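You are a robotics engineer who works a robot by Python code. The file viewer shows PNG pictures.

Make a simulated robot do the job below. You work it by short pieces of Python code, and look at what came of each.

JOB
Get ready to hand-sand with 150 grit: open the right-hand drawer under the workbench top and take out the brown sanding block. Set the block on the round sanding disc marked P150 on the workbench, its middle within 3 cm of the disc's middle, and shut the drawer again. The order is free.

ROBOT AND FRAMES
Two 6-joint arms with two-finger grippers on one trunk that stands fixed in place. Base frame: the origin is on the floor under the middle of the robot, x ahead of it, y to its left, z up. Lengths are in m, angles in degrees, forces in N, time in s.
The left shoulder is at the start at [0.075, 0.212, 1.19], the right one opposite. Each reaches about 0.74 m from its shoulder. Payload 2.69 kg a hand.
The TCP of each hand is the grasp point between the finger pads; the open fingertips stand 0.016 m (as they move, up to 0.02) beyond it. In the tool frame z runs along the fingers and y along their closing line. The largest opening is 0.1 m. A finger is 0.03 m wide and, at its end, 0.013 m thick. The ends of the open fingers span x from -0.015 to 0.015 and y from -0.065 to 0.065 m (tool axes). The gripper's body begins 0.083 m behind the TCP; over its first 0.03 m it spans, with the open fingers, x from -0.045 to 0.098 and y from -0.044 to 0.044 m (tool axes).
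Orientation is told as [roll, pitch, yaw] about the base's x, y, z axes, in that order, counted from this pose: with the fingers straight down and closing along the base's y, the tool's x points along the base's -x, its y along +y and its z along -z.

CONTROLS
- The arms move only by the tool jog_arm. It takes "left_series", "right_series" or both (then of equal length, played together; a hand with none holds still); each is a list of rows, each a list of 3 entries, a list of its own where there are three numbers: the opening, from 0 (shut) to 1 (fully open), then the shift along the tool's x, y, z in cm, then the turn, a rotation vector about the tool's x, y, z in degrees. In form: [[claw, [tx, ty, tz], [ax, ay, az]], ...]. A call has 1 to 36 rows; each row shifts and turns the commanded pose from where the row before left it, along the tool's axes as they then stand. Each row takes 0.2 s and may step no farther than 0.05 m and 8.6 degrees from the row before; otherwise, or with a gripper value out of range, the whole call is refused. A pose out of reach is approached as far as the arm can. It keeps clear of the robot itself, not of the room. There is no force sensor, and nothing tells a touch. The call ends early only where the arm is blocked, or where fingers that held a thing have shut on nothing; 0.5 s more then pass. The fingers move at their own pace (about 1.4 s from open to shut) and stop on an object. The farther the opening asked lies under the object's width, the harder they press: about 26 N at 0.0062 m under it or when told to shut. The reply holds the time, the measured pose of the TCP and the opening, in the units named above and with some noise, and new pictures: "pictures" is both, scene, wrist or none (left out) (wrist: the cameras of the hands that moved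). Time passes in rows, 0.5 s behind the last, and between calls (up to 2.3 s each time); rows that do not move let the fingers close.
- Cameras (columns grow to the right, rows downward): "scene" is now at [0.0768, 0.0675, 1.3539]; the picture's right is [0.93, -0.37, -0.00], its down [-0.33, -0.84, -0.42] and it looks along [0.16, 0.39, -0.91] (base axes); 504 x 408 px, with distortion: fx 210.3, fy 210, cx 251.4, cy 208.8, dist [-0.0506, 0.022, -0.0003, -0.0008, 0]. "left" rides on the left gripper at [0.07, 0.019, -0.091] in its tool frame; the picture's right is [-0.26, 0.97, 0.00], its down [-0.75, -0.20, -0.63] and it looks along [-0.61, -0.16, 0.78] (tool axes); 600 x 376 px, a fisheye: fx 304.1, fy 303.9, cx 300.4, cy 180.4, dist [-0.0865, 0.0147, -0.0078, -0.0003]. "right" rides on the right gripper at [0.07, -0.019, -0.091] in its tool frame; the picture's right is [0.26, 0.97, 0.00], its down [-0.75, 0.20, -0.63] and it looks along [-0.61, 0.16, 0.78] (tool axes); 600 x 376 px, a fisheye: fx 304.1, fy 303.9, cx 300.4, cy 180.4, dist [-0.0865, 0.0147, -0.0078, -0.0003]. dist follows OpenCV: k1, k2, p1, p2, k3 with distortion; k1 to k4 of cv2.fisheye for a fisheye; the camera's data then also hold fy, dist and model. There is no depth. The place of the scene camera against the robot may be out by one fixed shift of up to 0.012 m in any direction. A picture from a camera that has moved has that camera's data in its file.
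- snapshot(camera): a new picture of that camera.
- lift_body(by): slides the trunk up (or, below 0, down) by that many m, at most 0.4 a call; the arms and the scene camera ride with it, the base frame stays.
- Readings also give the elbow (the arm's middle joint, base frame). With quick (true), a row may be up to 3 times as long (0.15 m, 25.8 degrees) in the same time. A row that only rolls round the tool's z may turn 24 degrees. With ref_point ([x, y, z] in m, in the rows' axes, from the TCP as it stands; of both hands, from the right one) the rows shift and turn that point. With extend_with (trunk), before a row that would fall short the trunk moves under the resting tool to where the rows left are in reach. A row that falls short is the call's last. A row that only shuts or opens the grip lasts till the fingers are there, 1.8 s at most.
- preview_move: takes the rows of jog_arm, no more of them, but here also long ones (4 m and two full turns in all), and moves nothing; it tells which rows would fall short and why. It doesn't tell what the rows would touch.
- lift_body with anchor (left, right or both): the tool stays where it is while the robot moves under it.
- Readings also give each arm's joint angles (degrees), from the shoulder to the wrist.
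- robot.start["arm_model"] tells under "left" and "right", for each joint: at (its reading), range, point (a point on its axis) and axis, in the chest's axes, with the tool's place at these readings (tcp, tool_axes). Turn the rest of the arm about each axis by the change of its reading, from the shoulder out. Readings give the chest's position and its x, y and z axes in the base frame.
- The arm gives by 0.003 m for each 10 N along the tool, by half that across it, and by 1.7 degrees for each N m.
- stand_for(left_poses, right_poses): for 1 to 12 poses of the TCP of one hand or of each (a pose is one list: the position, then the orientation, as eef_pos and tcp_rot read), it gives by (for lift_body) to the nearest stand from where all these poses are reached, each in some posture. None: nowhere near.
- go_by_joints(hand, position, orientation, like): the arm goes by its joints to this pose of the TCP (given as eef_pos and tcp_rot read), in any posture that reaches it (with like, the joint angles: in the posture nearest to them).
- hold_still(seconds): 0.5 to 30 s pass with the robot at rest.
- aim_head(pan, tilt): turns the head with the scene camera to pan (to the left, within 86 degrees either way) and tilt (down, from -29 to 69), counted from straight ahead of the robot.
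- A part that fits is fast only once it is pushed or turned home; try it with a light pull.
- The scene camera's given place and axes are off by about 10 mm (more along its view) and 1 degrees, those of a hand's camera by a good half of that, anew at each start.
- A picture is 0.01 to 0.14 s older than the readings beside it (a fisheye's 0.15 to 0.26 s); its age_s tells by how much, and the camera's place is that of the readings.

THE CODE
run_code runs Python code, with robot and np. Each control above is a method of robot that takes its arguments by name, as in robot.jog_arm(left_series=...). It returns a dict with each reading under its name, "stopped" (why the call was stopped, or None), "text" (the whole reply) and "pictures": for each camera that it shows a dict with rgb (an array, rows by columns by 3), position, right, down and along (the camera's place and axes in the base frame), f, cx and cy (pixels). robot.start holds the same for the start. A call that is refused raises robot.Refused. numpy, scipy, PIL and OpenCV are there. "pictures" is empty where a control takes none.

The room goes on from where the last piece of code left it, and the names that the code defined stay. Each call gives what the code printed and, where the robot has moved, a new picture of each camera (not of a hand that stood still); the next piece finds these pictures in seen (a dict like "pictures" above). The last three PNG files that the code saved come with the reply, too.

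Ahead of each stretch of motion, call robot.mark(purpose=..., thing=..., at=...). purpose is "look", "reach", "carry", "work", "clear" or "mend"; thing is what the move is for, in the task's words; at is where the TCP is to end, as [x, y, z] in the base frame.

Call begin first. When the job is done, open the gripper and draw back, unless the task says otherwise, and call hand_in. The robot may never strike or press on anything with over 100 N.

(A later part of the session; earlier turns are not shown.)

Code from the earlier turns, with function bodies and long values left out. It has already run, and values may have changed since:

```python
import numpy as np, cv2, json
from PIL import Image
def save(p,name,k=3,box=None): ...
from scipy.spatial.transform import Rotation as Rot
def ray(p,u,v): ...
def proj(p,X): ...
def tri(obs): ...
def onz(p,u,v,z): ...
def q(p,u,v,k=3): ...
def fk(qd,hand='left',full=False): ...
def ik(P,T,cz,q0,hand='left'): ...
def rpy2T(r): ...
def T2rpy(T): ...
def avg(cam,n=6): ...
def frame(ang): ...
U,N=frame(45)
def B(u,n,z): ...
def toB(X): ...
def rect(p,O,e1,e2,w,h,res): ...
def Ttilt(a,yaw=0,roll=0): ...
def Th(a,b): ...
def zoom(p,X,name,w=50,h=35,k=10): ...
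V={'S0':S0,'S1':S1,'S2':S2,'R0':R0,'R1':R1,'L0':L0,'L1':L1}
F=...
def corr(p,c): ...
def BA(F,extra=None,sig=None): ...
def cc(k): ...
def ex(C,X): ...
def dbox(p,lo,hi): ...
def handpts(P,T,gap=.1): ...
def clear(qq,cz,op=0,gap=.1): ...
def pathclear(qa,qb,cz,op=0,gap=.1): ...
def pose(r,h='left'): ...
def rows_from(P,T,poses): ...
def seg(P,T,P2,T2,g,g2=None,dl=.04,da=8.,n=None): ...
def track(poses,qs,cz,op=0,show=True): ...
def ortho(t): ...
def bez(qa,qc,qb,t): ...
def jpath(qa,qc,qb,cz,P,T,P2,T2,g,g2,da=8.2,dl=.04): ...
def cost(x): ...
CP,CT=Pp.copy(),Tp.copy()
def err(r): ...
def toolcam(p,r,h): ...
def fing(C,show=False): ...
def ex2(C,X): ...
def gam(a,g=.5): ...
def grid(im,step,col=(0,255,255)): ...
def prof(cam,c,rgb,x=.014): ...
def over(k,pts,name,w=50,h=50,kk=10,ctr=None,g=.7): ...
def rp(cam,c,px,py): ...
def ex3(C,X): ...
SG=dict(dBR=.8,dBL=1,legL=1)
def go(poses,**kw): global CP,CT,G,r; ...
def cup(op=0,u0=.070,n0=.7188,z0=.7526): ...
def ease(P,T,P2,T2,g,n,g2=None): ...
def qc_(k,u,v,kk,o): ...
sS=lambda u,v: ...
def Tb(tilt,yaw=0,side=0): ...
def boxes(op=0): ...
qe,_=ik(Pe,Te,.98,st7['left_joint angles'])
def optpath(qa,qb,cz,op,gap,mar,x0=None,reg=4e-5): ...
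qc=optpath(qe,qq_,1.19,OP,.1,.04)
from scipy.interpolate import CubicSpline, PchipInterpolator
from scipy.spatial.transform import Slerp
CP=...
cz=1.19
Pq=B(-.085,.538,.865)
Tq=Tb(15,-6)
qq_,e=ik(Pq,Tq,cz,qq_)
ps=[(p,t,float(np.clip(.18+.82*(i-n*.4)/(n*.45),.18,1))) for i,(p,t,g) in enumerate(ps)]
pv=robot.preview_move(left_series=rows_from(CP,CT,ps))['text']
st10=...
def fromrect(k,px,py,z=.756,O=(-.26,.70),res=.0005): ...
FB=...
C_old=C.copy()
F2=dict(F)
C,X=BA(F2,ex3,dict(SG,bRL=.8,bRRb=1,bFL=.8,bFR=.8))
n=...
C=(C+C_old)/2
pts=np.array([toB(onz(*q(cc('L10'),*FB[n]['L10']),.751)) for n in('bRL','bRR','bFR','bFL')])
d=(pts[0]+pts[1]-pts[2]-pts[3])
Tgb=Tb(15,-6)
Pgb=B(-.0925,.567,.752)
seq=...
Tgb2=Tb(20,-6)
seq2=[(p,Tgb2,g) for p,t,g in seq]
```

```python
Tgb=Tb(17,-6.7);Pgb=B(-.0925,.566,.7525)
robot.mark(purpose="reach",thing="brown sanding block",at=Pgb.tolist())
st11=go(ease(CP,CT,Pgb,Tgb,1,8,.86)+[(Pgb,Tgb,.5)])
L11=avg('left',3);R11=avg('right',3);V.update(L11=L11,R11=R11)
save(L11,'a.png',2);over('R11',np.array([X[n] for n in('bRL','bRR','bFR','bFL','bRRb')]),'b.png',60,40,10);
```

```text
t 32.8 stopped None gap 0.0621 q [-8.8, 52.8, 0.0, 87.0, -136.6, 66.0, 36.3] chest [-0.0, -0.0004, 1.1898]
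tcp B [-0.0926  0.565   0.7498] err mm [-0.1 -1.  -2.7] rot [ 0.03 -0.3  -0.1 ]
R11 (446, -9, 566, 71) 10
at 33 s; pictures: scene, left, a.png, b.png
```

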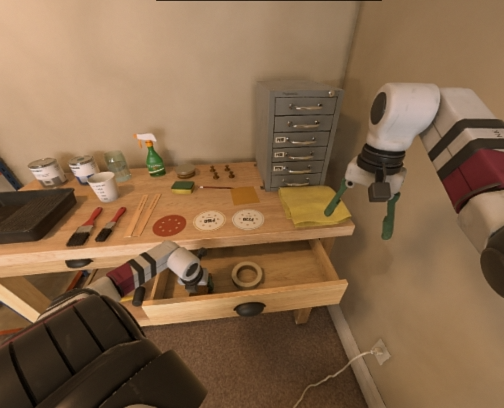

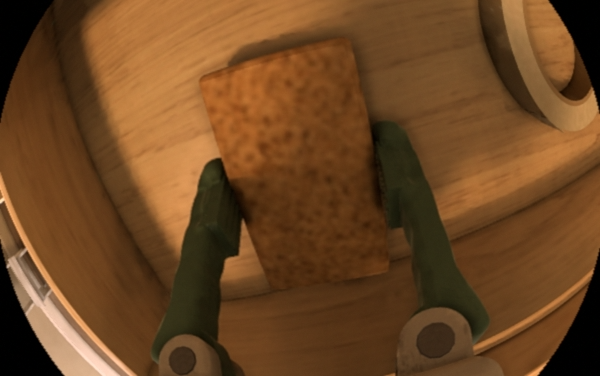

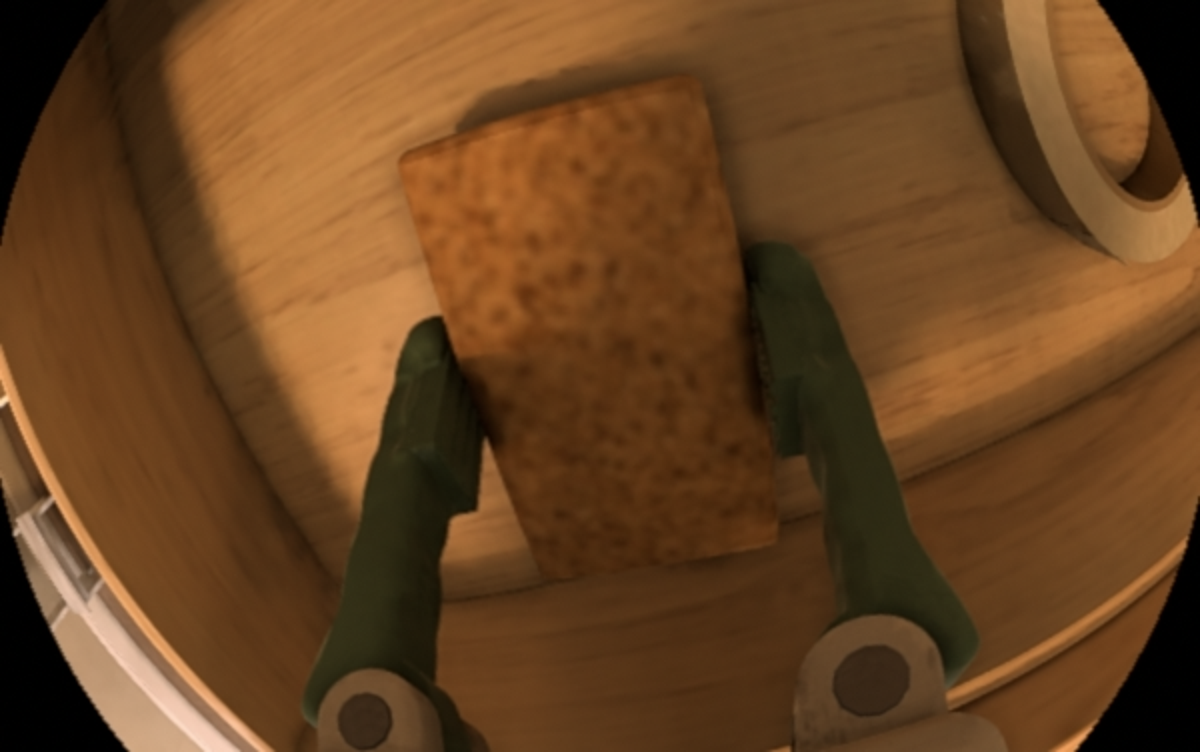

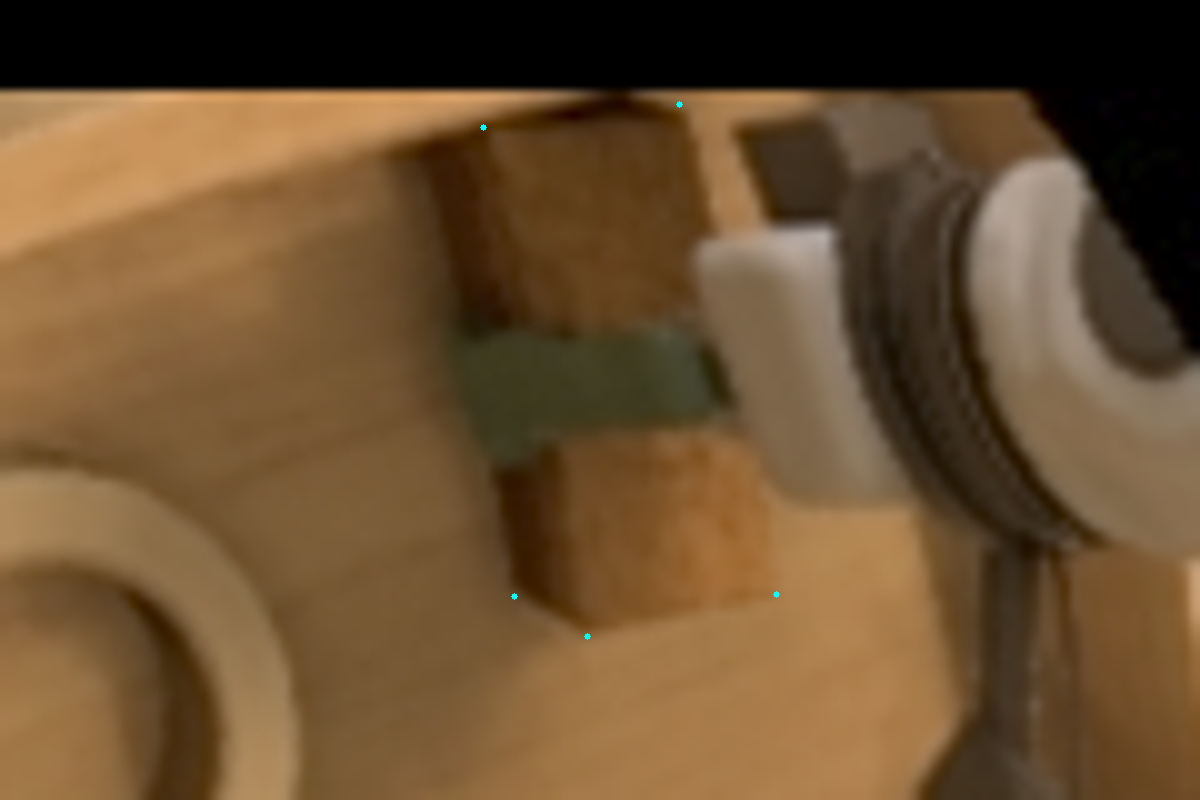

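```python
def sweep(k1,k2,u0,n1,w,h,zs,res=.0005):
    out=[]
    for z in zs:
        g=[]
        for k in(k1,k2):
            a=rect(cc(k),B(u0,n1,z),U,-N,int(w/res),int(h/res),res).astype(np.float32).mean(2);a=np.log(a+5)
            g.append(cv2.GaussianBlur(a,(0,0),1.5)-cv2.GaussianBlur(a,(0,0),7))
        m=cv2.matchTemplate(g[0],g[1][8:-8,8:-8],cv2.TM_CCOEFF_NORMED);_,mx,_,lc=cv2.minMaxLoc(m)
        out.append((round(float(z),4),round(float(m[8,8]),2),round(mx,2),(lc[0]-8,lc[1]-8)))
    return out
print('floor right',sweep('L10','L11',-.03,.62,.04,.09,np.arange(.714,.731,.002)))
print('floor left',sweep('L10','L11',-.19,.65,.04,.09,np.arange(.714,.731,.002)))
c11=dict(bRL=(398,158),bRR=(699,73),bFR=(781,542),bFL=(543,582))
for n in c11:
    a=tri([q(cc('L10'),*FB[n]['L10']),q(cc('L11'),*c11[n],2)]);print(n,toB(a[0]),a[1])
Pb,Tbk=pose(st11);cen=np.mean([onz(*q(cc('L11'),*c11[n],2),.751) for n in c11],0);print('centre',toB(cen),'offset',toB(cen-Pb))
way=np.array([CP,B(-.0925,.568,.80),B(-.091,.573,.87),B(-.087,.592,.93),B(-.074,.66,.956),B(-.058,.74,.948),B(-.0525,.765,.93)])
def spline(way,n):
    d=np.r_[0,np.cumsum(np.linalg.norm(np.diff(way,axis=0),axis=1))];f=PchipInterpolator(d,way)
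    w=np.minimum(1,np.minimum(np.arange(1,n+1),np.arange(n,0,-1))/3);ts=np.cumsum(w)/w.sum()
    return [f(t*d[-1]) for t in ts],ts
pp,ts=spline(way,16)
ps=[(p,Tgb,.5) for p in pp]
for p in pp:print(toB(p),end=' ')
pv=robot.preview_move(left_series=rows_from(CP,CT,ps))['text'];print(pv)
if pv.startswith('every'):
    robot.mark(purpose="carry",thing="brown sanding block",at=B(-.0525,.765,.909).tolist())
    st12=go(ps)
    L12=avg('left');R12=avg('right');S12=avg('scene');V.update(L12=L12,R12=R12,S12=S12)
    disc=np.array([B(-.052+.0625*np.cos(t),.7625+.0625*np.sin(t),.8805) for t in np.linspace(0,2*np.pi,24,endpoint=False)])
    over('L12',disc,'a.png',200,170,4,g=1);over('R12',disc,'b.png',55,50,10,g=1)
```

```text
floor right [(0.714, 0.53, 0.67, (-8, 1)), (0.716, 0.45, 0.68, (-8, 2)), (0.718, 0.36, 0.68, (-8, 2)), (0.72, 0.26, 0.68, (-8, 3)), (0.722, 0.18, 0.68, (-8, 4)), (0.724, 0.11, 0.67, (-8, 5)), (0.726, 0.06, 0.66, (-8, 6)), (0.728, 0.02, 0.66, (-8, 6)), (0.73, 0.0, 0.67, (-8, 7))]
floor left [(0.714, 0.2, 0.33, (-6, 0)), (0.716, 0.16, 0.3, (-7, 0)), (0.718, 0.11, 0.28, (-8, 1)), (0.72, 0.06, 0.26, (-8, 1)), (0.722, 0.03, 0.24, (-8, 1)), (0.724, 0.02, 0.22, (-8, 2)), (0.726, 0.03, 0.23, (-8, 2)), (0.728, 0.04, 0.24, (-8, 3)), (0.73, 0.05, 0.25, (-6, 3))]
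bRL [-0.122   0.6227  0.7329] [0.0007, 0.0007]
bRR [-0.0573  0.6122  0.7693] [0.002, 0.002]
bFR [-0.0687  0.5045  0.7492] [0.0021, 0.0021]
bFL [-0.13    0.5122  0.7494] [0.001, 0.001]
centre [-0.0909  0.564   0.751 ] offset [ 0.0017 -0.0011  0.0012]
[-0.0926  0.5663  0.7613] [-0.0926  0.567   0.7788] [-0.0925  0.5683  0.805 ] [-0.0921  0.5697  0.8314] [-0.0914  0.5717  0.8577] [-0.0905  0.5752  0.8842] [-0.0889  0.5827  0.9122] [-0.0867  0.5936  0.9317] [-0.0828  0.6139  0.9447] [-0.0776  0.6414  0.9538] [-0.0725  0.6678  0.9559] [-0.0673  0.6942  0.9545] [-0.0621  0.7204  0.9515] [-0.0571  0.7443  0.9466] [-0.054   0.7583  0.9363] [-0.0525  0.765   0.93  ] every row is in reach
t 36.6 stopped None gap 0.0621 q [40.6, 60.6, 0.0, 36.7, -135.6, 79.8, 5.4] chest [-0.0001, -0.0003, 1.1898]
tcp B [-0.0507  0.764   0.9265] err mm [ 1.8 -1.  -3.5] rot [ 0.03 -0.3  -0.1 ]
L12 (106, -20, 506, 320) 4
R12 (488, 96, 598, 196) 10
at 37 s; pictures: scene, left, a.png, b.png
```

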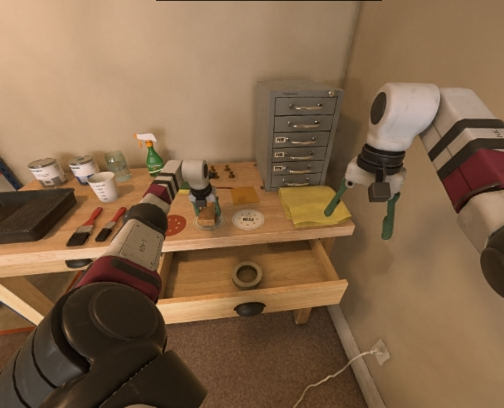

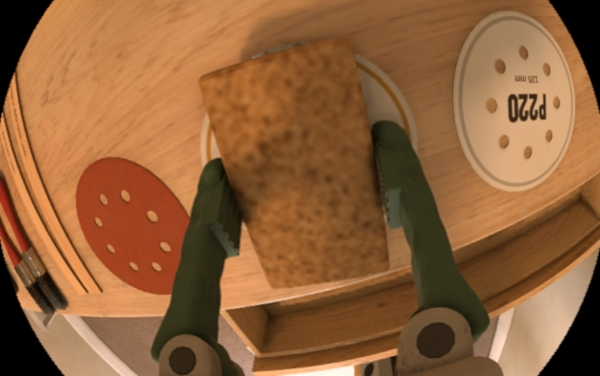

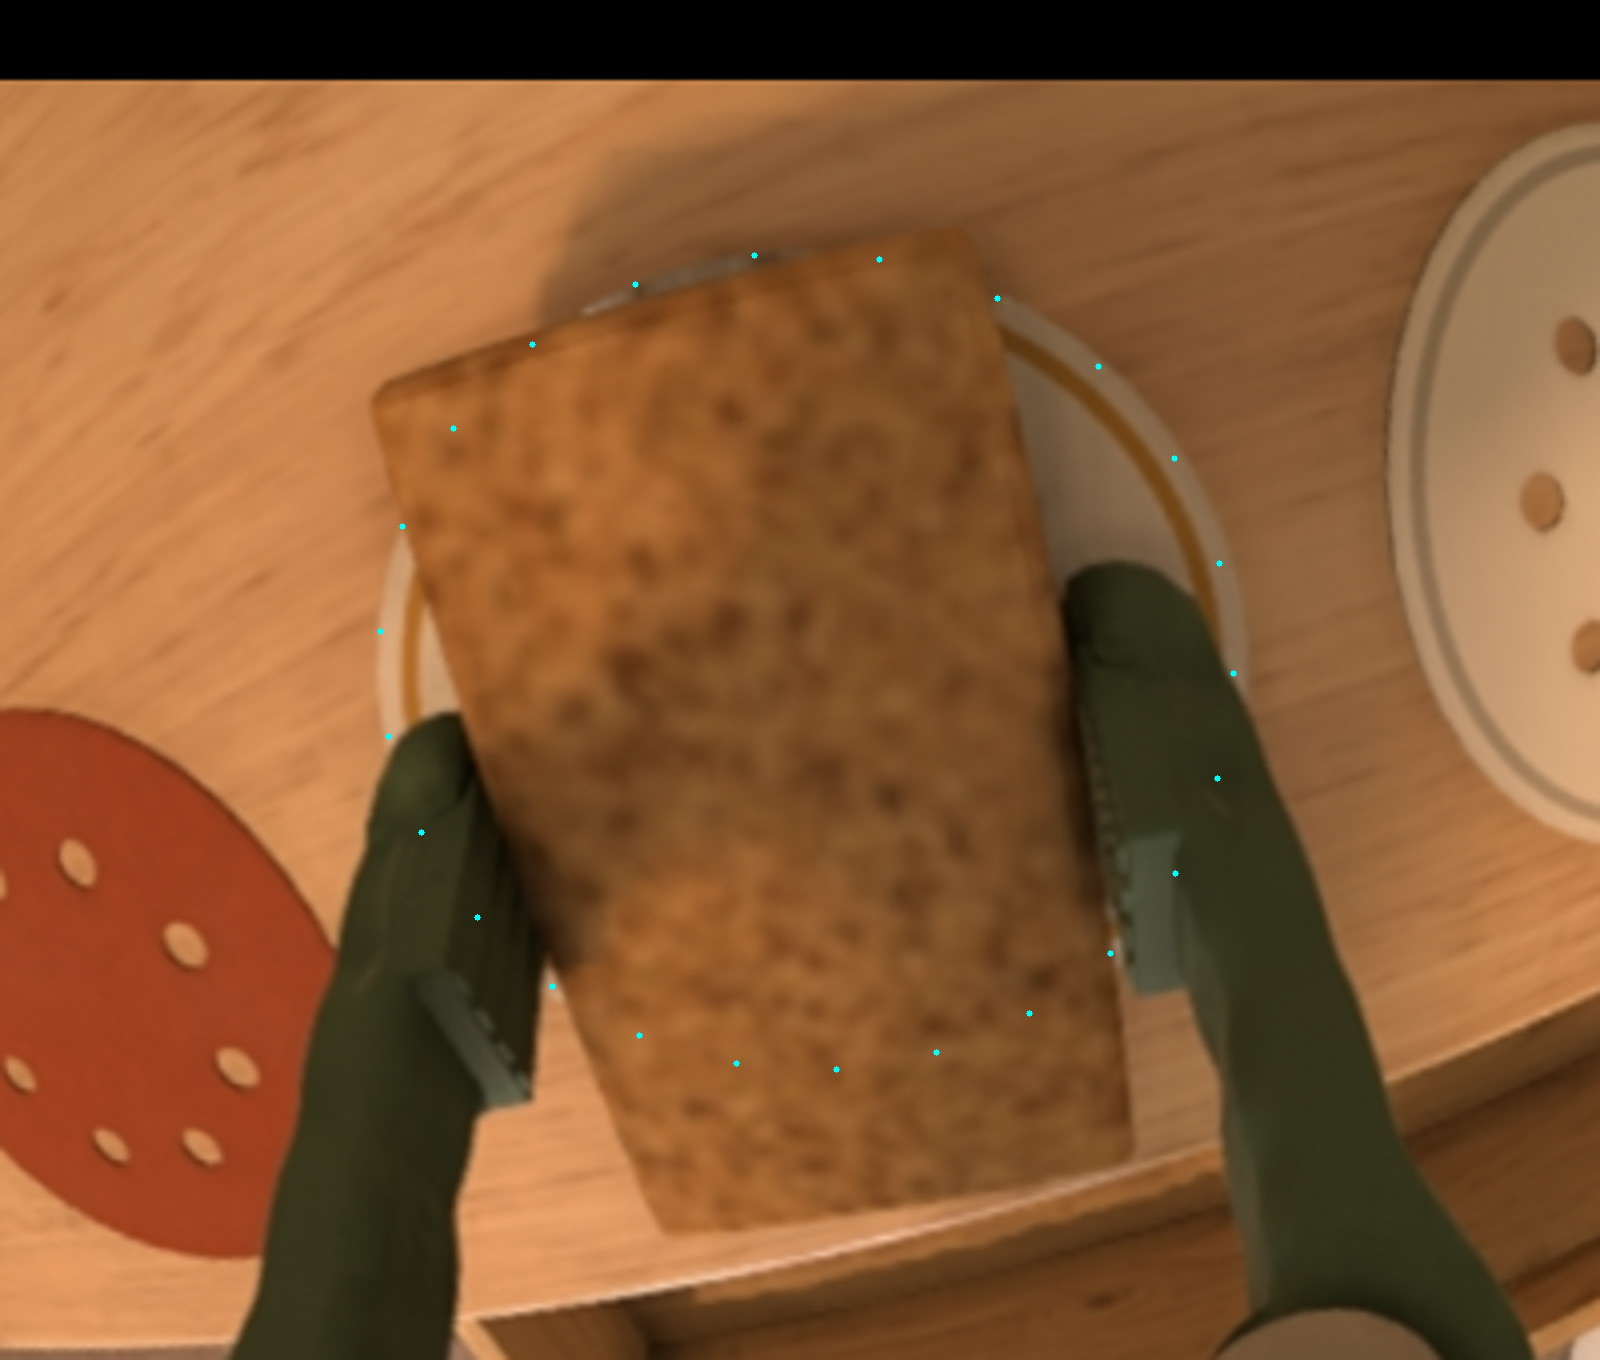

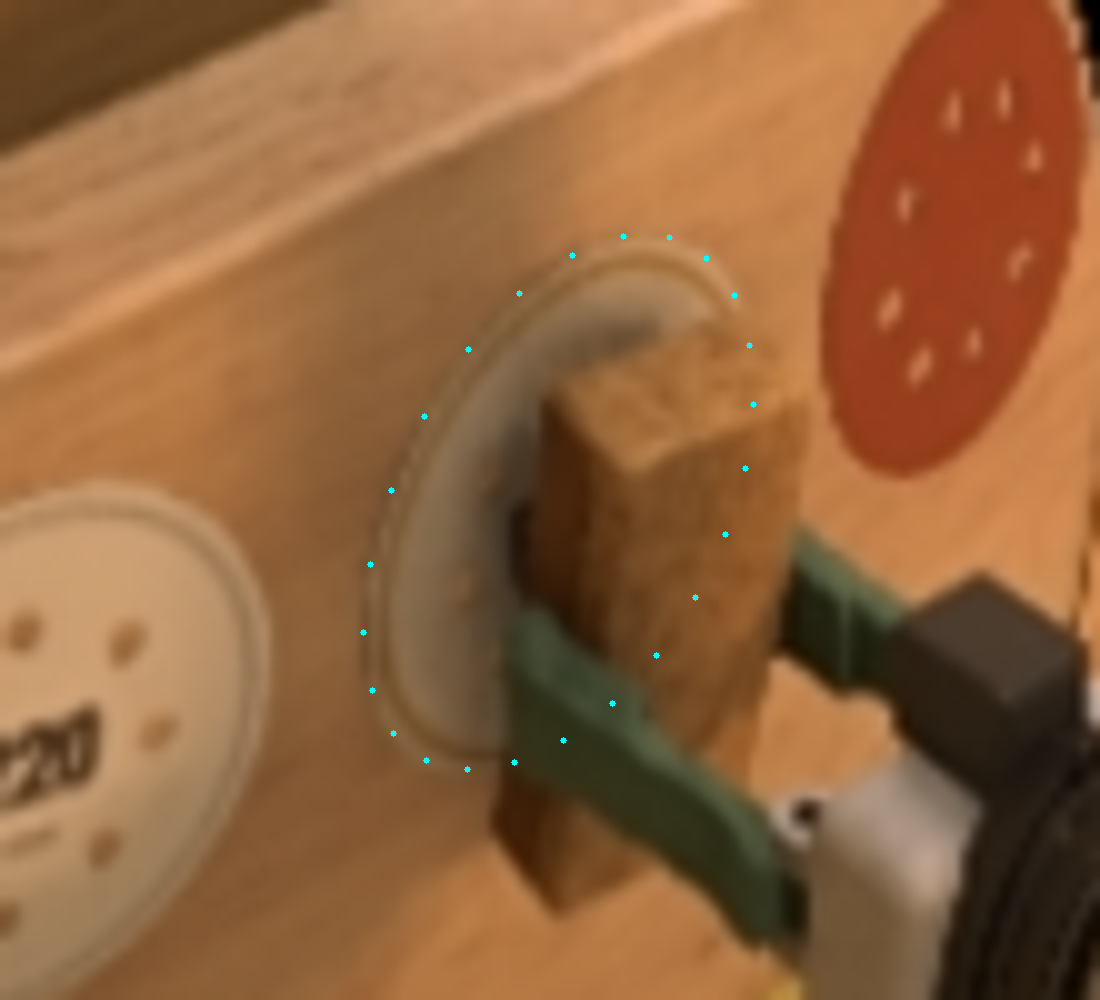

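```python
sR=lambda u,v: qc_('R12',u,v,10,(488,96))
def vert(o,Xt):
    oo,d=ray(*o);t=((Xt-oo)[:2]@d[:2])/(d[:2]@d[:2]);return oo+d*t
for n,top,bot in(('bFR',(632,470),(542,395)),('bRR',(560,915),(492,828)),('bFL',(808,397),(715,322))):
    a=tri([sR(*top),q(cc('L12'),*c11[n],2)]);t_=vert(sR(*top),a[0]);b_=vert(sR(*bot),a[0]);print(n,toB(a[0]),a[1],'top',t_[2].round(4),'bottom',b_[2].round(4))
# disc plane from its 125 mm size in the left camera
sL=lambda u,v: qc_('L12',u,v,4,(106,-20))
ed=[(585,308),(740,256),(1000,292),(1110,370),(1190,462),(1247,640),(378,660),(400,540),(549,992)]
for z in(.878,.880,.882,.884):
    p=np.array([toB(onz(*sL(*e),z))[:2] for e in ed]);w=np.linalg.lstsq(np.c_[2*p,np.ones(len(p))],(p**2).sum(1),rcond=None)[0];print(z,w[:2],2*np.sqrt(w[2]+w[:2]@w[:2]))
```

```text
bFR [-0.0266  0.7056  0.9282] [0.0012, 0.0012] top 0.9288 bottom 0.9011
bRR [-0.0143  0.8135  0.9276] [0.0017, 0.0017] top 0.9273 bottom 0.8995
bFL [-0.0856  0.7142  0.9284] [0.0011, 0.0011] top 0.9276 bottom 0.8975
0.878 [-0.0517  0.7604] 0.12949565598697682
0.88 [-0.0514  0.761 ] 0.12793258647259245
0.882 [-0.0511  0.7616] 0.12634584230738877
0.884 [-0.0508  0.7622] 0.12476702820566284
at 37 s; pictures: none, as the robot has not moved
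```

```python
Pd=CP+B(-.002,-.001,-.018)
robot.mark(purpose="carry",thing="brown sanding block",at=Pd.tolist())
st13=go(ease(CP,CT,Pd,CT,.5,4))
L13=avg('left',3);R13=avg('right');V.update(L13=L13,R13=R13)
over('L13',disc,'a.png',200,170,3,g=1);over('R13',disc,'b.png',55,50,10,g=1);
```

```text
t 37.9 stopped None gap 0.0621 q [39.5, 59.5, 0.0, 35.2, -135.5, 77.2, 4.7] chest [-0.0002, -0.0008, 1.1899]
tcp B [-0.0518  0.7625  0.9092] err mm [ 2.7 -1.5 -2.8] rot [ 0.03 -0.3  -0.1 ]
L13 (108, -13, 508, 327) 3
R13 (488, 96, 598, 196) 10
at 38 s; pictures: scene, left, a.png, b.png
```

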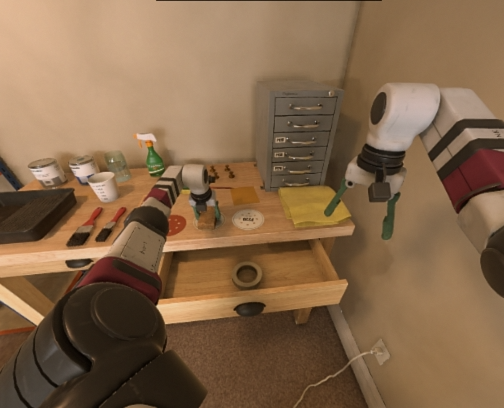

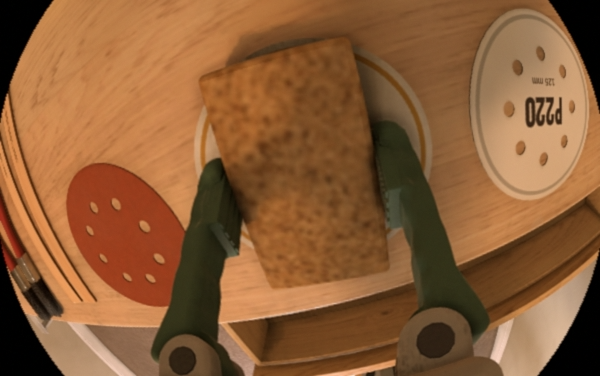

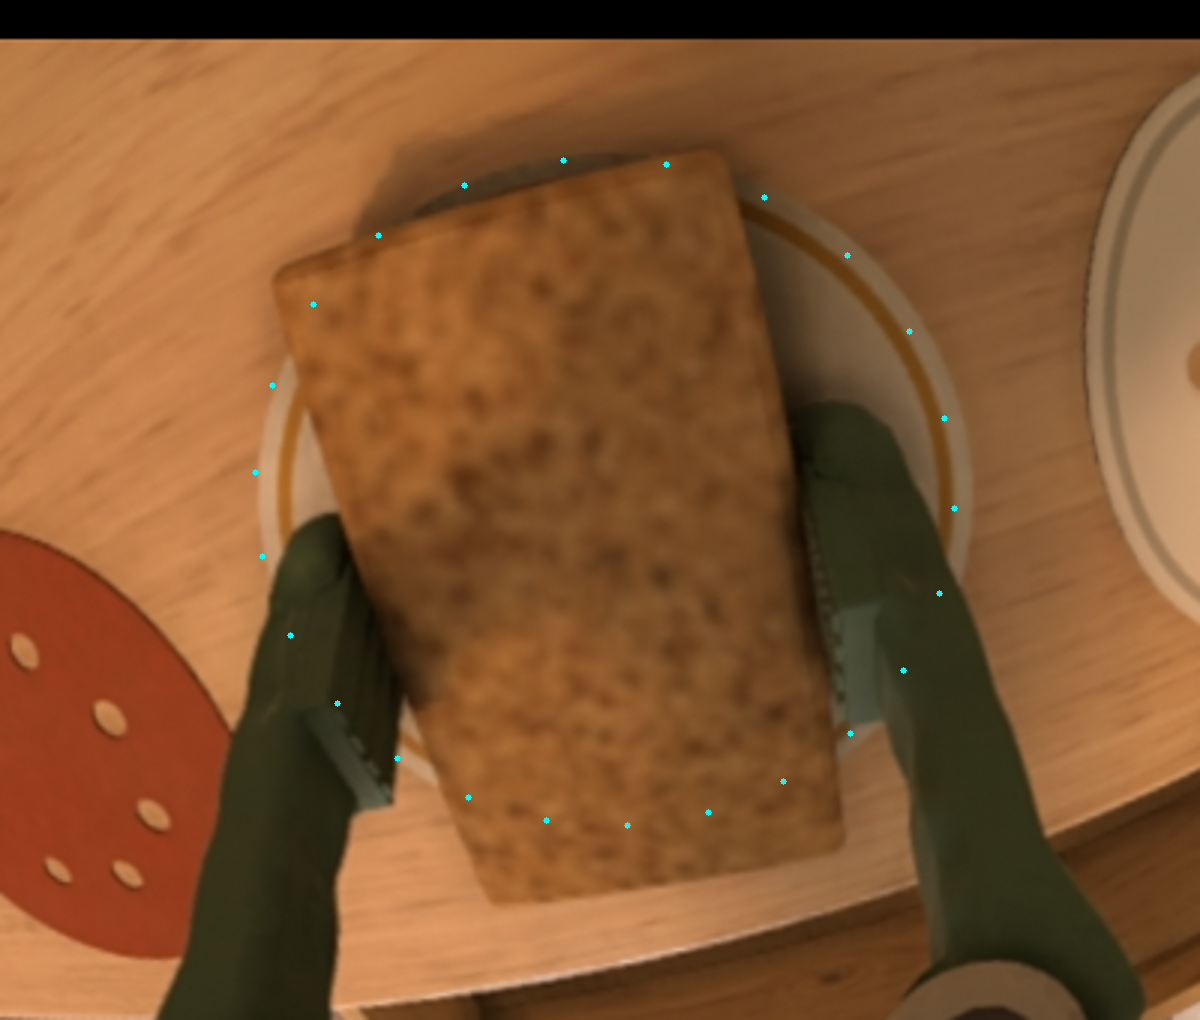

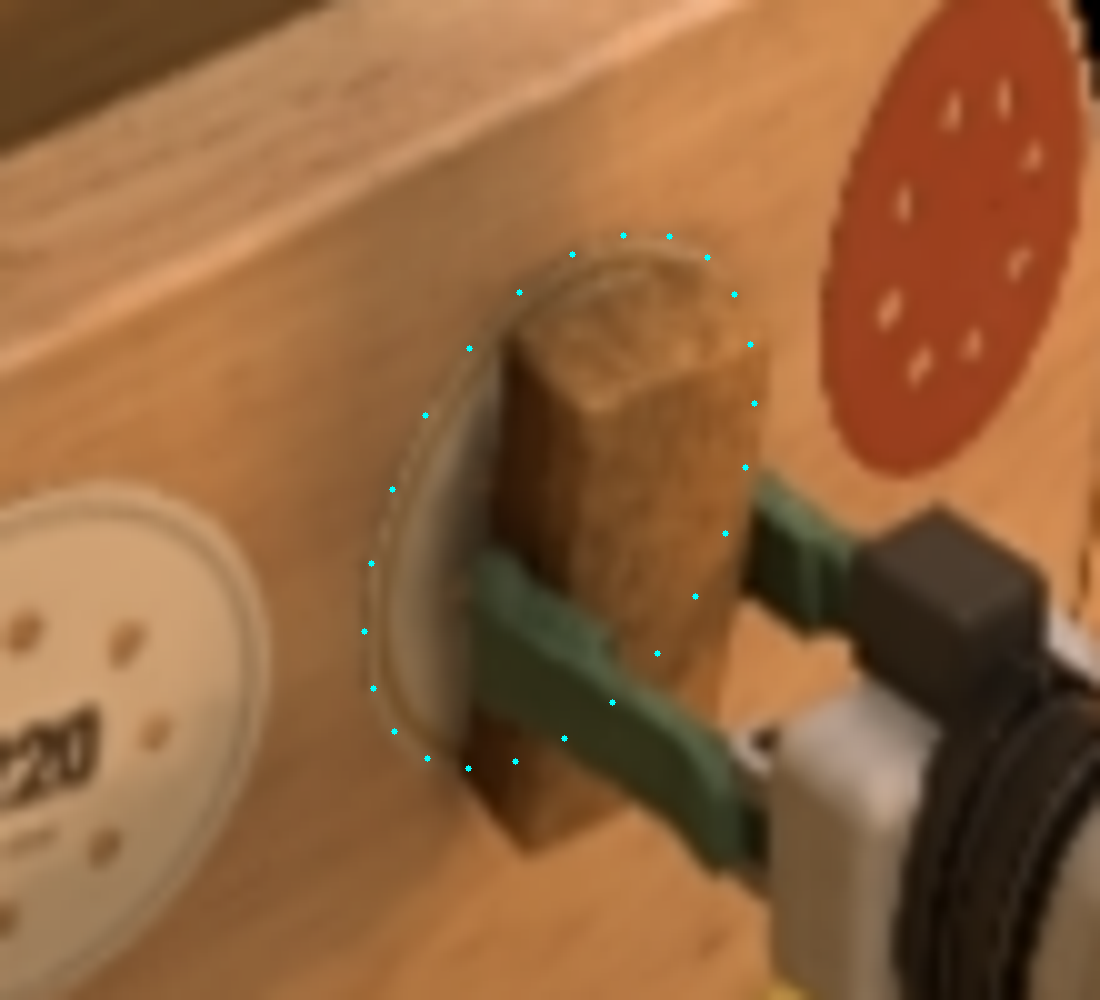

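```python
tipc=np.array([.013,0,.0155])
def pushpose(u,nf_,z,t,yaw=0):
    T=Tb(t,yaw);return B(u,nf_,z)-T@tipc,T
def plan(u,t0,t1,z):
    Ps,Ts=pushpose(u,.452,z,t0)
    s_=toB(Ps)
    way=np.array([CP,CP-CT[:,2]*.03,B(-.056,.72,.962),B((u-.055)/2,.57,.935),B(u,.44,.885),B(u,.408,.83),B(u,.412,s_[2]+.012),Ps])
    pp,ts=spline(way,16);sl=Slerp([0,1],Rot.from_matrix([CT,Ts]))
    a=[(p,sl(np.clip((t-.1)/.9,0,1)).as_matrix(),1.) for p,t in zip(pp,ts)]
    n=16;w=np.minimum(1,np.minimum(np.arange(1,n+1),np.arange(n,0,-1))/3);tt=np.cumsum(w)/w.sum()
    b=[(*pushpose(u,.452+(.712-.452)*t,z,t0+(t1-t0)*min(1,t/.95)),1.) for t in tt]
    return a,b
qn=np.array(st13['left_joint angles'])
for u,t0,t1 in((-.07,30,76),(-.13,30,76)):
    a,b=plan(u,t0,t1,.755);print(u,t0,t1,robot.preview_move(left_series=rows_from(CP,CT,a+b))['text'])
    qs=track(a,qn,cz,.26);track(b,qs[-1],cz,0)
```

```text
14.9 {'top': 0.198, 'drawer': 0.022, 'drawerL': 0.292, 'pull': 0.026, 'right': 0.307}
[-0.07   0.42   0.767] [ -28.   40.    0.  127. -164.   77.   61.] 18.4 {'top': 0.187, 'drawer': 0.013, 'drawerL': 0.279, 'pull': 0.027, 'right': 0.317}
[-0.07   0.433  0.762] [ -27.   41.    0.  124. -164.   76.   61.] 17.0 {'top': 0.175, 'drawer': -0.0, 'drawerL': 0.268, 'pull': 0.027, 'right': 0.315}
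[-0.07   0.439  0.762] [ -27.   41.    0.  123. -164.   74.   61.] 18.7 {'top': 0.17, 'drawer': 0.232, 'drawerL': 0.264, 'pull': 0.227, 'right': 0.316}
[-0.07   0.451  0.761] [ -26.   42.    0.  122. -164.   72.   61.] 22.1 {'top': 0.16, 'drawer': 0.222, 'drawerL': 0.255, 'pull': 0.218, 'right': 0.316}
[-0.07   0.469  0.76 ] [ -25.   44.    0.  119. -164.   69.   61.] 27.5 {'top': 0.145, 'drawer': 0.208, 'drawerL': 0.242, 'pull': 0.199, 'right': 0.318}
[-0.07   0.488  0.758] [ -24.   45.    0.  116. -164.   65.   61.] 33.1 {'top': 0.129, 'drawer': 0.193, 'drawerL': 0.226, 'pull': 0.18, 'right': 0.321}
[-0.07   0.506  0.757] [ -22.   46.    0.  112. -164.   62.   61.] 38.8 {'top': 0.114, 'drawer': 0.178, 'drawerL': 0.208, 'pull': 0.161, 'right': 0.324}
[-0.07   0.525  0.756] [ -21.   47.    0.  109. -164.   58.   60.] 44.6 {'top': 0.098, 'drawer': 0.158, 'drawerL': 0.191, 'pull': 0.142, 'right': 0.328}
[-0.07   0.543  0.755] [ -19.   48.    0.  105. -164.   53.   59.] 50.4 {'top': 0.082, 'drawer': 0.137, 'drawerL': 0.174, 'pull': 0.124, 'right': 0.333}
[-0.07   0.562  0.754] [ -18.   48.    0.  101. -164.   49.   58.] 56.0 {'top': 0.066, 'drawer': 0.115, 'drawerL': 0.158, 'pull': 0.106, 'right': 0.34}
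[-0.07   0.58   0.752] [ -16.   48.    0.   96. -164.   43.   56.] 61.5 {'top': 0.05, 'drawer': 0.094, 'drawerL': 0.143, 'pull': 0.088, 'right': 0.348}
[-0.07   0.599  0.751] [ -14.   48.    0.   90. -164.   37.   54.] 66.6 {'top': 0.034, 'drawer': 0.071, 'drawerL': 0.13, 'pull': 0.071, 'right': 0.358}
[-0.07   0.618  0.75 ] [ -12.   47.    0.   83. -164.   29.   51.] 71.1 {'top': 0.019, 'drawer': 0.049, 'drawerL': 0.119, 'pull': 0.054, 'right': 0.371}
[-0.07   0.637  0.749] [  -9.   46.    0.   75. -164.   20.   48.] 74.6 {'top': 0.004, 'drawer': 0.025, 'drawerL': 0.113, 'pull': 0.04, 'right': 0.388}
[-0.07   0.656  0.748] [  -5.   44.    0.   63. -164.    7.   43.] 76.6 {'top': -0.008, 'drawer': 0.001, 'drawerL': 0.111, 'pull': 0.032, 'right': 0.409}
[-0.07   0.675  0.746] [ -0.  25.   0.  47. -99. -31. -37.] 0.0 {'top': 0.045, 'drawer': 0.024, 'drawerL': 0.115, 'pull': 0.024, 'right': 0.379}
[-0.07   0.688  0.746] [   2.   26.    0.   42. -104.  -31.  -31.] 0.0 {'top': 0.034, 'drawer': 0.011, 'drawerL': 0.113, 'pull': 0.024, 'right': 0.383}
[-0.07   0.694  0.746] [   4.   27.    0.   40. -105.  -31.  -29.] 0.0 {'top': 0.028, 'drawer': 0.005, 'drawerL': 0.112, 'pull': 0.024, 'right': 0.383}
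-0.13 30 76 left hand would fall short: row 14, 15, 18, 19, 20, 21, 22, 23, 24, 25, 26, 27, 28, 29, 30 (row 14: joint 4 at its end (1 is at the shoulder); short by 0.011 m and 1.0 degrees; another posture of the arm reaches the last pose; with extend_with the robot looks for a place from which the rows are in reach)
[-0.055  0.762  0.925] [  39.   61.    0.   38. -135.   80.    6.] 0.0 {'top': 0.024, 'drawer': 0.076, 'drawerL': 0.148, 'pull': 0.304, 'right': 0.327}
[-0.056  0.752  0.946] [  36.   64.    0.   46. -132.   84.   10.] 0.0 {'top': 0.044, 'drawer': 0.096, 'drawerL': 0.158, 'pull': 0.306, 'right': 0.324}
[-0.056  0.718  0.962] [  28.   68.    0.   63. -126.   88.   20.] 0.0 {'top': 0.06, 'drawer': 0.112, 'drawerL': 0.168, 'pull': 0.284, 'right': 0.307}
[-0.062  0.684  0.96 ] [  18.   73.    0.   76. -120.   87.   30.] 0.0 {'top': 0.058, 'drawer': 0.11, 'drawerL': 0.167, 'pull': 0.256, 'right': 0.293}
[-0.071  0.648  0.953] [   8.   78.    0.   88. -115.   82.   40.] 0.0 {'top': 0.055, 'drawer': 0.103, 'drawerL': 0.167, 'pull': 0.225, 'right': 0.278}
[-0.081  0.612  0.945] [  -3.   85.    0.   98. -111.   74.   50.] 0.0 {'top': 0.061, 'drawer': 0.095, 'drawerL': 0.17, 'pull': 0.195, 'right': 0.271}
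[-0.091  0.576  0.937] [ -14.   94.    0.  108. -110.   64.   62.] 0.0 {'top': 0.078, 'drawer': 0.086, 'drawerL': 0.179, 'pull': 0.168, 'right': 0.27}
[-0.101  0.541  0.928] [ -27.  105.    0.  117. -113.   52.   77.] 0.0 {'top': 0.106, 'drawer': 0.077, 'drawerL': 0.196, 'pull': 0.145, 'right': 0.275}
[-0.113  0.504  0.917] [ -36.  114.    0.  126. -125.   46.   99.] 0.0 {'top': 0.139, 'drawer': 0.066, 'drawerL': 0.218, 'pull': 0.128, 'right': 0.281}
[-0.124  0.47   0.904] [ -38.  108.    0.  135. -136.   54.  106.] 0.0 {'top': 0.171, 'drawer': 0.053, 'drawerL': 0.243, 'pull': 0.119, 'right': 0.29}
[-0.13   0.442  0.887] [ -37.   95.    0.  141. -143.   65.  103.] 0.0 {'top': 0.199, 'drawer': 0.042, 'drawerL': 0.264, 'pull': 0.111, 'right': 0.3}
[-0.13   0.418  0.859] [ -38.   78.    0.  143. -152.   74.   93.] 0.0 {'top': 0.219, 'drawer': 0.029, 'drawerL': 0.284, 'pull': 0.098, 'right': 0.313}
[-0.13   0.408  0.824] [ -39.   62.    0.  139. -161.   75.   81.] 0.0 {'top': 0.218, 'drawer': 0.029, 'drawerL': 0.294, 'pull': 0.087, 'right': 0.331}
[-0.13   0.41   0.784] [ -39.   52.    0.  131. -164.   70.   71.] 5.6 {'top': 0.205, 'drawer': 0.025, 'drawerL': 0.279, 'pull': 0.084, 'right': 0.352}
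[-0.13   0.419  0.767] [ -38.   49.    0.  126. -164.   66.   68.] 8.7 {'top': 0.194, 'drawer': 0.016, 'drawerL': 0.266, 'pull': 0.084, 'right': 0.362}
[-0.13   0.433  0.762] [ -36.   49.    0.  123. -164.   65.   68.] 7.0 {'top': 0.183, 'drawer': 0.003, 'drawerL': 0.254, 'pull': 0.084, 'right': 0.364}
[-0.13   0.439  0.762] [ -36.   50.    0.  122. -164.   64.   68.] 8.9 {'top': 0.177, 'drawer': 0.239, 'drawerL': 0.249, 'pull': 0.245, 'right': 0.365}
[-0.13   0.451  0.761] [ -35.   51.    0.  121. -164.   63.   68.] 12.8 {'top': 0.167, 'drawer': 0.229, 'drawerL': 0.239, 'pull': 0.233, 'right': 0.366}
[-0.13   0.469  0.76 ] [ -33.   52.    0.  118. -164.   60.   68.] 18.8 {'top': 0.151, 'drawer': 0.213, 'drawerL': 0.224, 'pull': 0.215, 'right': 0.367}
[-0.13   0.488  0.758] [ -32.   53.    0.  115. -164.   57.   68.] 24.8 {'top': 0.135, 'drawer': 0.198, 'drawerL': 0.208, 'pull': 0.197, 'right': 0.368}
[-0.13   0.506  0.757] [ -30.   54.    0.  111. -164.   54.   67.] 30.9 {'top': 0.119, 'drawer': 0.181, 'drawerL': 0.188, 'pull': 0.18, 'right': 0.371}
[-0.13   0.525  0.756] [ -28.   54.    0.  107. -164.   50.   66.] 37.0 {'top': 0.103, 'drawer': 0.16, 'drawerL': 0.168, 'pull': 0.163, 'right': 0.374}
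[-0.13   0.543  0.755] [ -26.   54.    0.  103. -164.   46.   65.] 43.0 {'top': 0.086, 'drawer': 0.139, 'drawerL': 0.148, 'pull': 0.147, 'right': 0.379}
[-0.13   0.562  0.754] [ -25.   54.    0.   99. -164.   42.   64.] 48.9 {'top': 0.07, 'drawer': 0.117, 'drawerL': 0.128, 'pull': 0.132, 'right': 0.385}
[-0.13   0.58   0.752] [ -22.   54.    0.   94. -164.   37.   62.] 54.4 {'top': 0.054, 'drawer': 0.096, 'drawerL': 0.108, 'pull': 0.119, 'right': 0.393}
[-0.13   0.599  0.751] [ -20.   53.    0.   88. -164.   30.   59.] 59.5 {'top': 0.038, 'drawer': 0.073, 'drawerL': 0.089, 'pull': 0.107, 'right': 0.404}
[-0.13   0.618  0.75 ] [ -17.   52.    0.   81. -164.   23.   56.] 63.9 {'top': 0.023, 'drawer': 0.051, 'drawerL': 0.071, 'pull': 0.098, 'right': 0.417}
[-0.13   0.637  0.749] [ -14.   50.    0.   72. -164.   14.   52.] 67.2 {'top': 0.009, 'drawer': 0.027, 'drawerL': 0.057, 'pull': 0.092, 'right': 0.434}
[-0.13   0.656  0.748] [-10.  30.   0.  56. -92. -27. -39.] 0.0 {'top': 0.057, 'drawer': 0.042, 'drawerL': 0.067, 'pull': 0.085, 'right': 0.415}
[-0.13   0.675  0.746] [  -6.   31.    0.   47. -104.  -29.  -25.] 0.0 {'top': 0.045, 'drawer': 0.024, 'drawerL': 0.057, 'pull': 0.084, 'right': 0.423}
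[-0.13   0.688  0.746] [  -3.   32.    0.   42. -109.  -29.  -19.] 0.0 {'top': 0.034, 'drawer': 0.011, 'drawerL': 0.054, 'pull': 0.084, 'right': 0.426}
[-0.13   0.694  0.746] [  -1.   33.    0.   40. -111.  -29.  -18.] 0.0 {'top': 0.028, 'drawer': 0.005, 'drawerL': 0.053, 'pull': 0.084, 'right': 0.426}
at 38 s; pictures: scene
```

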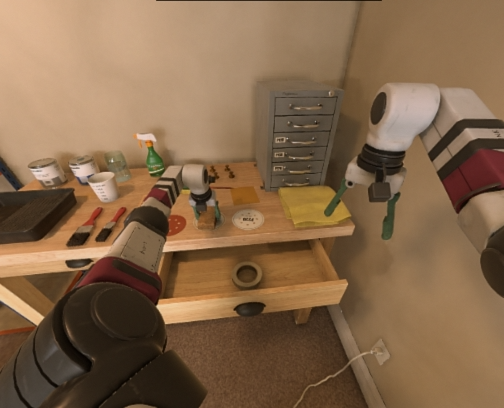

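```python
def Tpush(t,c): return Rot.from_rotvec(N*np.radians(-c)).as_matrix()@Th(t-90,0)
tip2=np.array([0,-.0585,.0095])
def pp2(u,nf_,z,T): return B(u,nf_-.0065,z)-T@tip2
print(toB(Tpush(40,25)[:,2]))
for u in(-.01,-.08):
  for t,c in((42,15),(42,30),(42,45),(36,30)):
    T=Tpush(t,c);qs=np.array([-30,50,0,125,-140,60,-20.]);o=[]
    for nf_ in(.435,.6,.719):
        qs,e=ik(pp2(u,nf_,.775,T),T,cz,qs);o.append((qs.round(0).astype(int).tolist(),round(float(e),1)))
    print(u,t,c,o,clear(qs,cz,0))
```

```text
[ 0.3237  0.6428 -0.6943]
-0.01 42 15 [([-38, 22, 0, 117, -164, 38, -43], 55.7), ([-13, 37, 0, 100, -164, 49, -30], 20.8), ([3, 40, 0, 73, -160, 40, -38], 0.0)] {'top': 0.025, 'drawer': -0.003, 'drawerL': 0.196, 'pull': 0.014, 'right': 0.311}
-0.01 42 30 [([-41, 14, 0, 113, -164, 21, -43], 25.9), ([-17, 36, 0, 98, -164, 33, -23], 4.9), ([1, 40, 0, 65, -137, 22, -50], 0.0)] {'top': 0.025, 'drawer': -0.003, 'drawerL': 0.187, 'pull': 0.015, 'right': 0.339}
-0.01 42 45 [([-42, 10, 0, 106, -147, 8, -55], 0.6), ([-19, 34, 0, 89, -147, 13, -31], 0.0), ([-1, 32, 0, 56, -70, 12, -113], 0.0)] {'top': 0.025, 'drawer': -0.003, 'drawerL': 0.179, 'pull': 0.017, 'right': 0.337}
-0.01 36 30 [([-40, 18, 0, 118, -164, 32, -38], 13.8), ([-17, 39, 0, 98, -154, 36, -28], 0.0), ([1, 42, 0, 64, -124, 27, -61], 0.0)] {'top': 0.019, 'drawer': -0.003, 'drawerL': 0.178, 'pull': 0.014, 'right': 0.333}
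-0.08 42 15 [([-44, 33, 0, 117, -164, 33, -33], 47.4), ([-22, 45, 0, 101, -164, 41, -23], 9.9), ([-5, 47, 0, 71, -148, 31, -43], 0.0)] {'top': 0.025, 'drawer': -0.003, 'drawerL': 0.135, 'pull': 0.084, 'right': 0.369}
-0.08 42 30 [([-47, 27, 0, 112, -164, 14, -32], 22.4), ([-25, 44, 0, 97, -162, 24, -17], 0.0), ([-7, 43, 0, 60, -104, 15, -80], 0.0)] {'top': 0.025, 'drawer': -0.003, 'drawerL': 0.127, 'pull': 0.085, 'right': 0.379}
-0.08 42 45 [([-48, 24, 0, 109, -164, 3, -25], 3.0), ([-27, 42, 0, 89, -145, 6, -26], 10.1), ([-7, 36, 0, 56, -47, 15, -132], 0.0)] {'top': 0.025, 'drawer': -0.003, 'drawerL': 0.123, 'pull': 0.077, 'right': 0.381}
-0.08 36 30 [([-48, 31, 0, 117, -164, 23, -27], 8.6), ([-25, 47, 0, 94, -142, 23, -33], 0.0), ([-6, 46, 0, 60, -98, 22, -84], 0.0)] {'top': 0.019, 'drawer': -0.003, 'drawerL': 0.12, 'pull': 0.084, 'right': 0.375}
at 38 s; pictures: none, as the robot has not moved
```

```python
def plan2(u,t0,c0,t1,c1,z):
    Ts=Tpush(t0,c0);Ps=pp2(u,.452,z,Ts);s_=toB(Ps)
    way=np.array([CP,CP-CT[:,2]*.03,B(-.056,.72,.962),B((s_[0]-.055)/2,.57,.925),B(s_[0],.44,.88),B(s_[0],s_[1]-.006,.845),B(s_[0],s_[1]-.016,.81),B(s_[0],s_[1]-.01,s_[2]+.007),Ps])
    pp,ts=spline(way,18);sl=Slerp([0,1],Rot.from_matrix([CT,Ts]))
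    a=[(p,sl(np.clip((i-2)/13,0,1)).as_matrix(),1.) for i,p in enumerate(pp)]
    n=16;w=np.minimum(1,np.minimum(np.arange(1,n+1),np.arange(n,0,-1))/3);tt=np.cumsum(w)/w.sum();b=[]
    for t in tt:
        T=Tpush(t0+(t1-t0)*t,c0+(c1-c0)*t);b.append((pp2(u,.452+(.712-.452)*t,z,T),T,1.))
    return a,b
for cfg in((-.04,12,22,38,18,.785),(-.07,12,22,38,16,.785),(-.04,8,18,38,18,.785)):
    a,b=plan2(*cfg);print(cfg,robot.preview_move(left_series=rows_from(CP,CT,a+b))['text'][:200])
    qs=np.array(track(a+b,qn,cz,.26,show=False));print(qs.min(0).round(0),qs.max(0).round(0),np.abs(np.diff(qs,axis=0)).max(0).round(0))
a,b=plan2(-.04,12,22,38,18,.785);qs=track(a,qn,cz,.26);track(b[::3],qs[-1],cz,0);
```

```text
(-0.04, 12, 22, 38, 18, 0.785) every row is in reach
[ -35.   46.    0.   38. -145.   38.  -43.] [  39.   86.    0.  137. -109.   88.   24.] [ 8.  9.  0. 14.  7.  6. 17.]
(-0.07, 12, 22, 38, 16, 0.785) every row is in reach
[ -41.   49.    0.   38. -142.   36.  -45.] [  39.   98.    0.  137. -106.   88.   30.] [ 9. 12.  0. 14.  8.  9. 21.]
(-0.04, 8, 18, 38, 18, 0.785) every row is in reach
[ -31.   46.    0.   38. -145.   38.  -43.] [  39.   85.    0.  135. -108.   88.   20.] [ 8.  9.  0. 14.  7.  5. 16.]
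[-0.055  0.762  0.924] [  39.   61.    0.   38. -135.   79.    6.] 0.0 {'top': 0.022, 'drawer': 0.074, 'drawerL': 0.147, 'pull': 0.303, 'right': 0.327}
[-0.056  0.755  0.942] [  37.   63.    0.   44. -133.   83.    9.] 0.0 {'top': 0.04, 'drawer': 0.092, 'drawerL': 0.156, 'pull': 0.307, 'right': 0.325}
[-0.056  0.728  0.961] [  31.   67.    0.   58. -127.   88.   17.] 0.0 {'top': 0.059, 'drawer': 0.111, 'drawerL': 0.168, 'pull': 0.292, 'right': 0.314}
[-0.055  0.699  0.961] [  22.   70.    0.   70. -121.   87.   18.] 0.0 {'top': 0.058, 'drawer': 0.11, 'drawerL': 0.169, 'pull': 0.262, 'right': 0.305}
[-0.054  0.669  0.955] [  14.   74.    0.   80. -115.   83.   20.] 0.0 {'top': 0.054, 'drawer': 0.104, 'drawerL': 0.171, 'pull': 0.229, 'right': 0.295}
[-0.052  0.638  0.946] [   6.   77.    0.   89. -112.   78.   21.] 0.0 {'top': 0.047, 'drawer': 0.094, 'drawerL': 0.176, 'pull': 0.195, 'right': 0.288}
[-0.049  0.606  0.936] [  -1.   80.    0.   97. -110.   73.   22.] 0.0 {'top': 0.048, 'drawer': 0.084, 'drawerL': 0.185, 'pull': 0.162, 'right': 0.276}
[-0.047  0.576  0.927] [  -7.   83.    0.  105. -109.   67.   23.] 0.0 {'top': 0.051, 'drawer': 0.073, 'drawerL': 0.198, 'pull': 0.132, 'right': 0.252}
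[-0.045  0.546  0.918] [ -13.   85.    0.  112. -111.   62.   23.] 0.0 {'top': 0.067, 'drawer': 0.063, 'drawerL': 0.213, 'pull': 0.109, 'right': 0.234}
[-0.043  0.515  0.908] [ -17.   86.    0.  118. -114.   59.   24.] 0.0 {'top': 0.089, 'drawer': 0.053, 'drawerL': 0.231, 'pull': 0.093, 'right': 0.222}
[-0.041  0.485  0.898] [ -20.   85.    0.  124. -119.   57.   24.] 0.0 {'top': 0.115, 'drawer': 0.051, 'drawerL': 0.251, 'pull': 0.084, 'right': 0.22}
[-0.04   0.456  0.887] [ -23.   82.    0.  129. -124.   58.   21.] 0.0 {'top': 0.141, 'drawer': 0.045, 'drawerL': 0.272, 'pull': 0.081, 'right': 0.227}
[-0.039  0.427  0.874] [ -26.   77.    0.  134. -130.   60.   17.] 0.0 {'top': 0.169, 'drawer': 0.033, 'drawerL': 0.294, 'pull': 0.086, 'right': 0.243}
[-0.039  0.396  0.86 ] [ -29.   69.    0.  137. -135.   62.    9.] 0.0 {'top': 0.2, 'drawer': 0.02, 'drawerL': 0.319, 'pull': 0.089, 'right': 0.262}
[-0.039  0.377  0.839] [ -33.   61.    0.  136. -138.   62.   -4.] 0.0 {'top': 0.219, 'drawer': 0.017, 'drawerL': 0.335, 'pull': 0.07, 'right': 0.271}
[-0.039  0.37   0.808] [ -35.   52.    0.  130. -139.   59.  -21.] 0.0 {'top': 0.228, 'drawer': 0.022, 'drawerL': 0.344, 'pull': 0.046, 'right': 0.288}
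[-0.039  0.377  0.788] [ -34.   48.    0.  125. -139.   58.  -27.] 0.0 {'top': 0.225, 'drawer': 0.015, 'drawerL': 0.338, 'pull': 0.042, 'right': 0.298}
[-0.039  0.386  0.782] [ -33.   48.    0.  122. -137.   57.  -29.] 0.0 {'top': 0.217, 'drawer': 0.006, 'drawerL': 0.331, 'pull': 0.042, 'right': 0.3}
[-0.039  0.392  0.782] [ -32.   48.    0.  122. -137.   56.  -29.] 0.0 {'top': 0.211, 'drawer': 0.26, 'drawerL': 0.326, 'pull': 0.237, 'right': 0.299}
[-0.037  0.443  0.777] [ -27.   49.    0.  115. -139.   54.  -29.] 0.0 {'top': 0.162, 'drawer': 0.21, 'drawerL': 0.287, 'pull': 0.188, 'right': 0.296}
[-0.035  0.499  0.772] [ -21.   50.    0.  107. -141.   52.  -31.] 0.0 {'top': 0.11, 'drawer': 0.154, 'drawerL': 0.248, 'pull': 0.134, 'right': 0.3}
[-0.033  0.557  0.766] [ -15.   49.    0.   97. -143.   48.  -34.] 0.0 {'top': 0.063, 'drawer': 0.097, 'drawerL': 0.216, 'pull': 0.083, 'right': 0.311}
[-0.032  0.615  0.761] [  -7.   48.    0.   85. -145.   43.  -39.] 0.0 {'top': 0.026, 'drawer': 0.041, 'drawerL': 0.184, 'pull': 0.046, 'right': 0.329}
[-0.031  0.654  0.758] [  -2.   46.    0.   75. -145.   38.  -43.] 0.0 {'top': 0.016, 'drawer': 0.004, 'drawerL': 0.167, 'pull': 0.044, 'right': 0.338}
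at 38 s; pictures: scene
```

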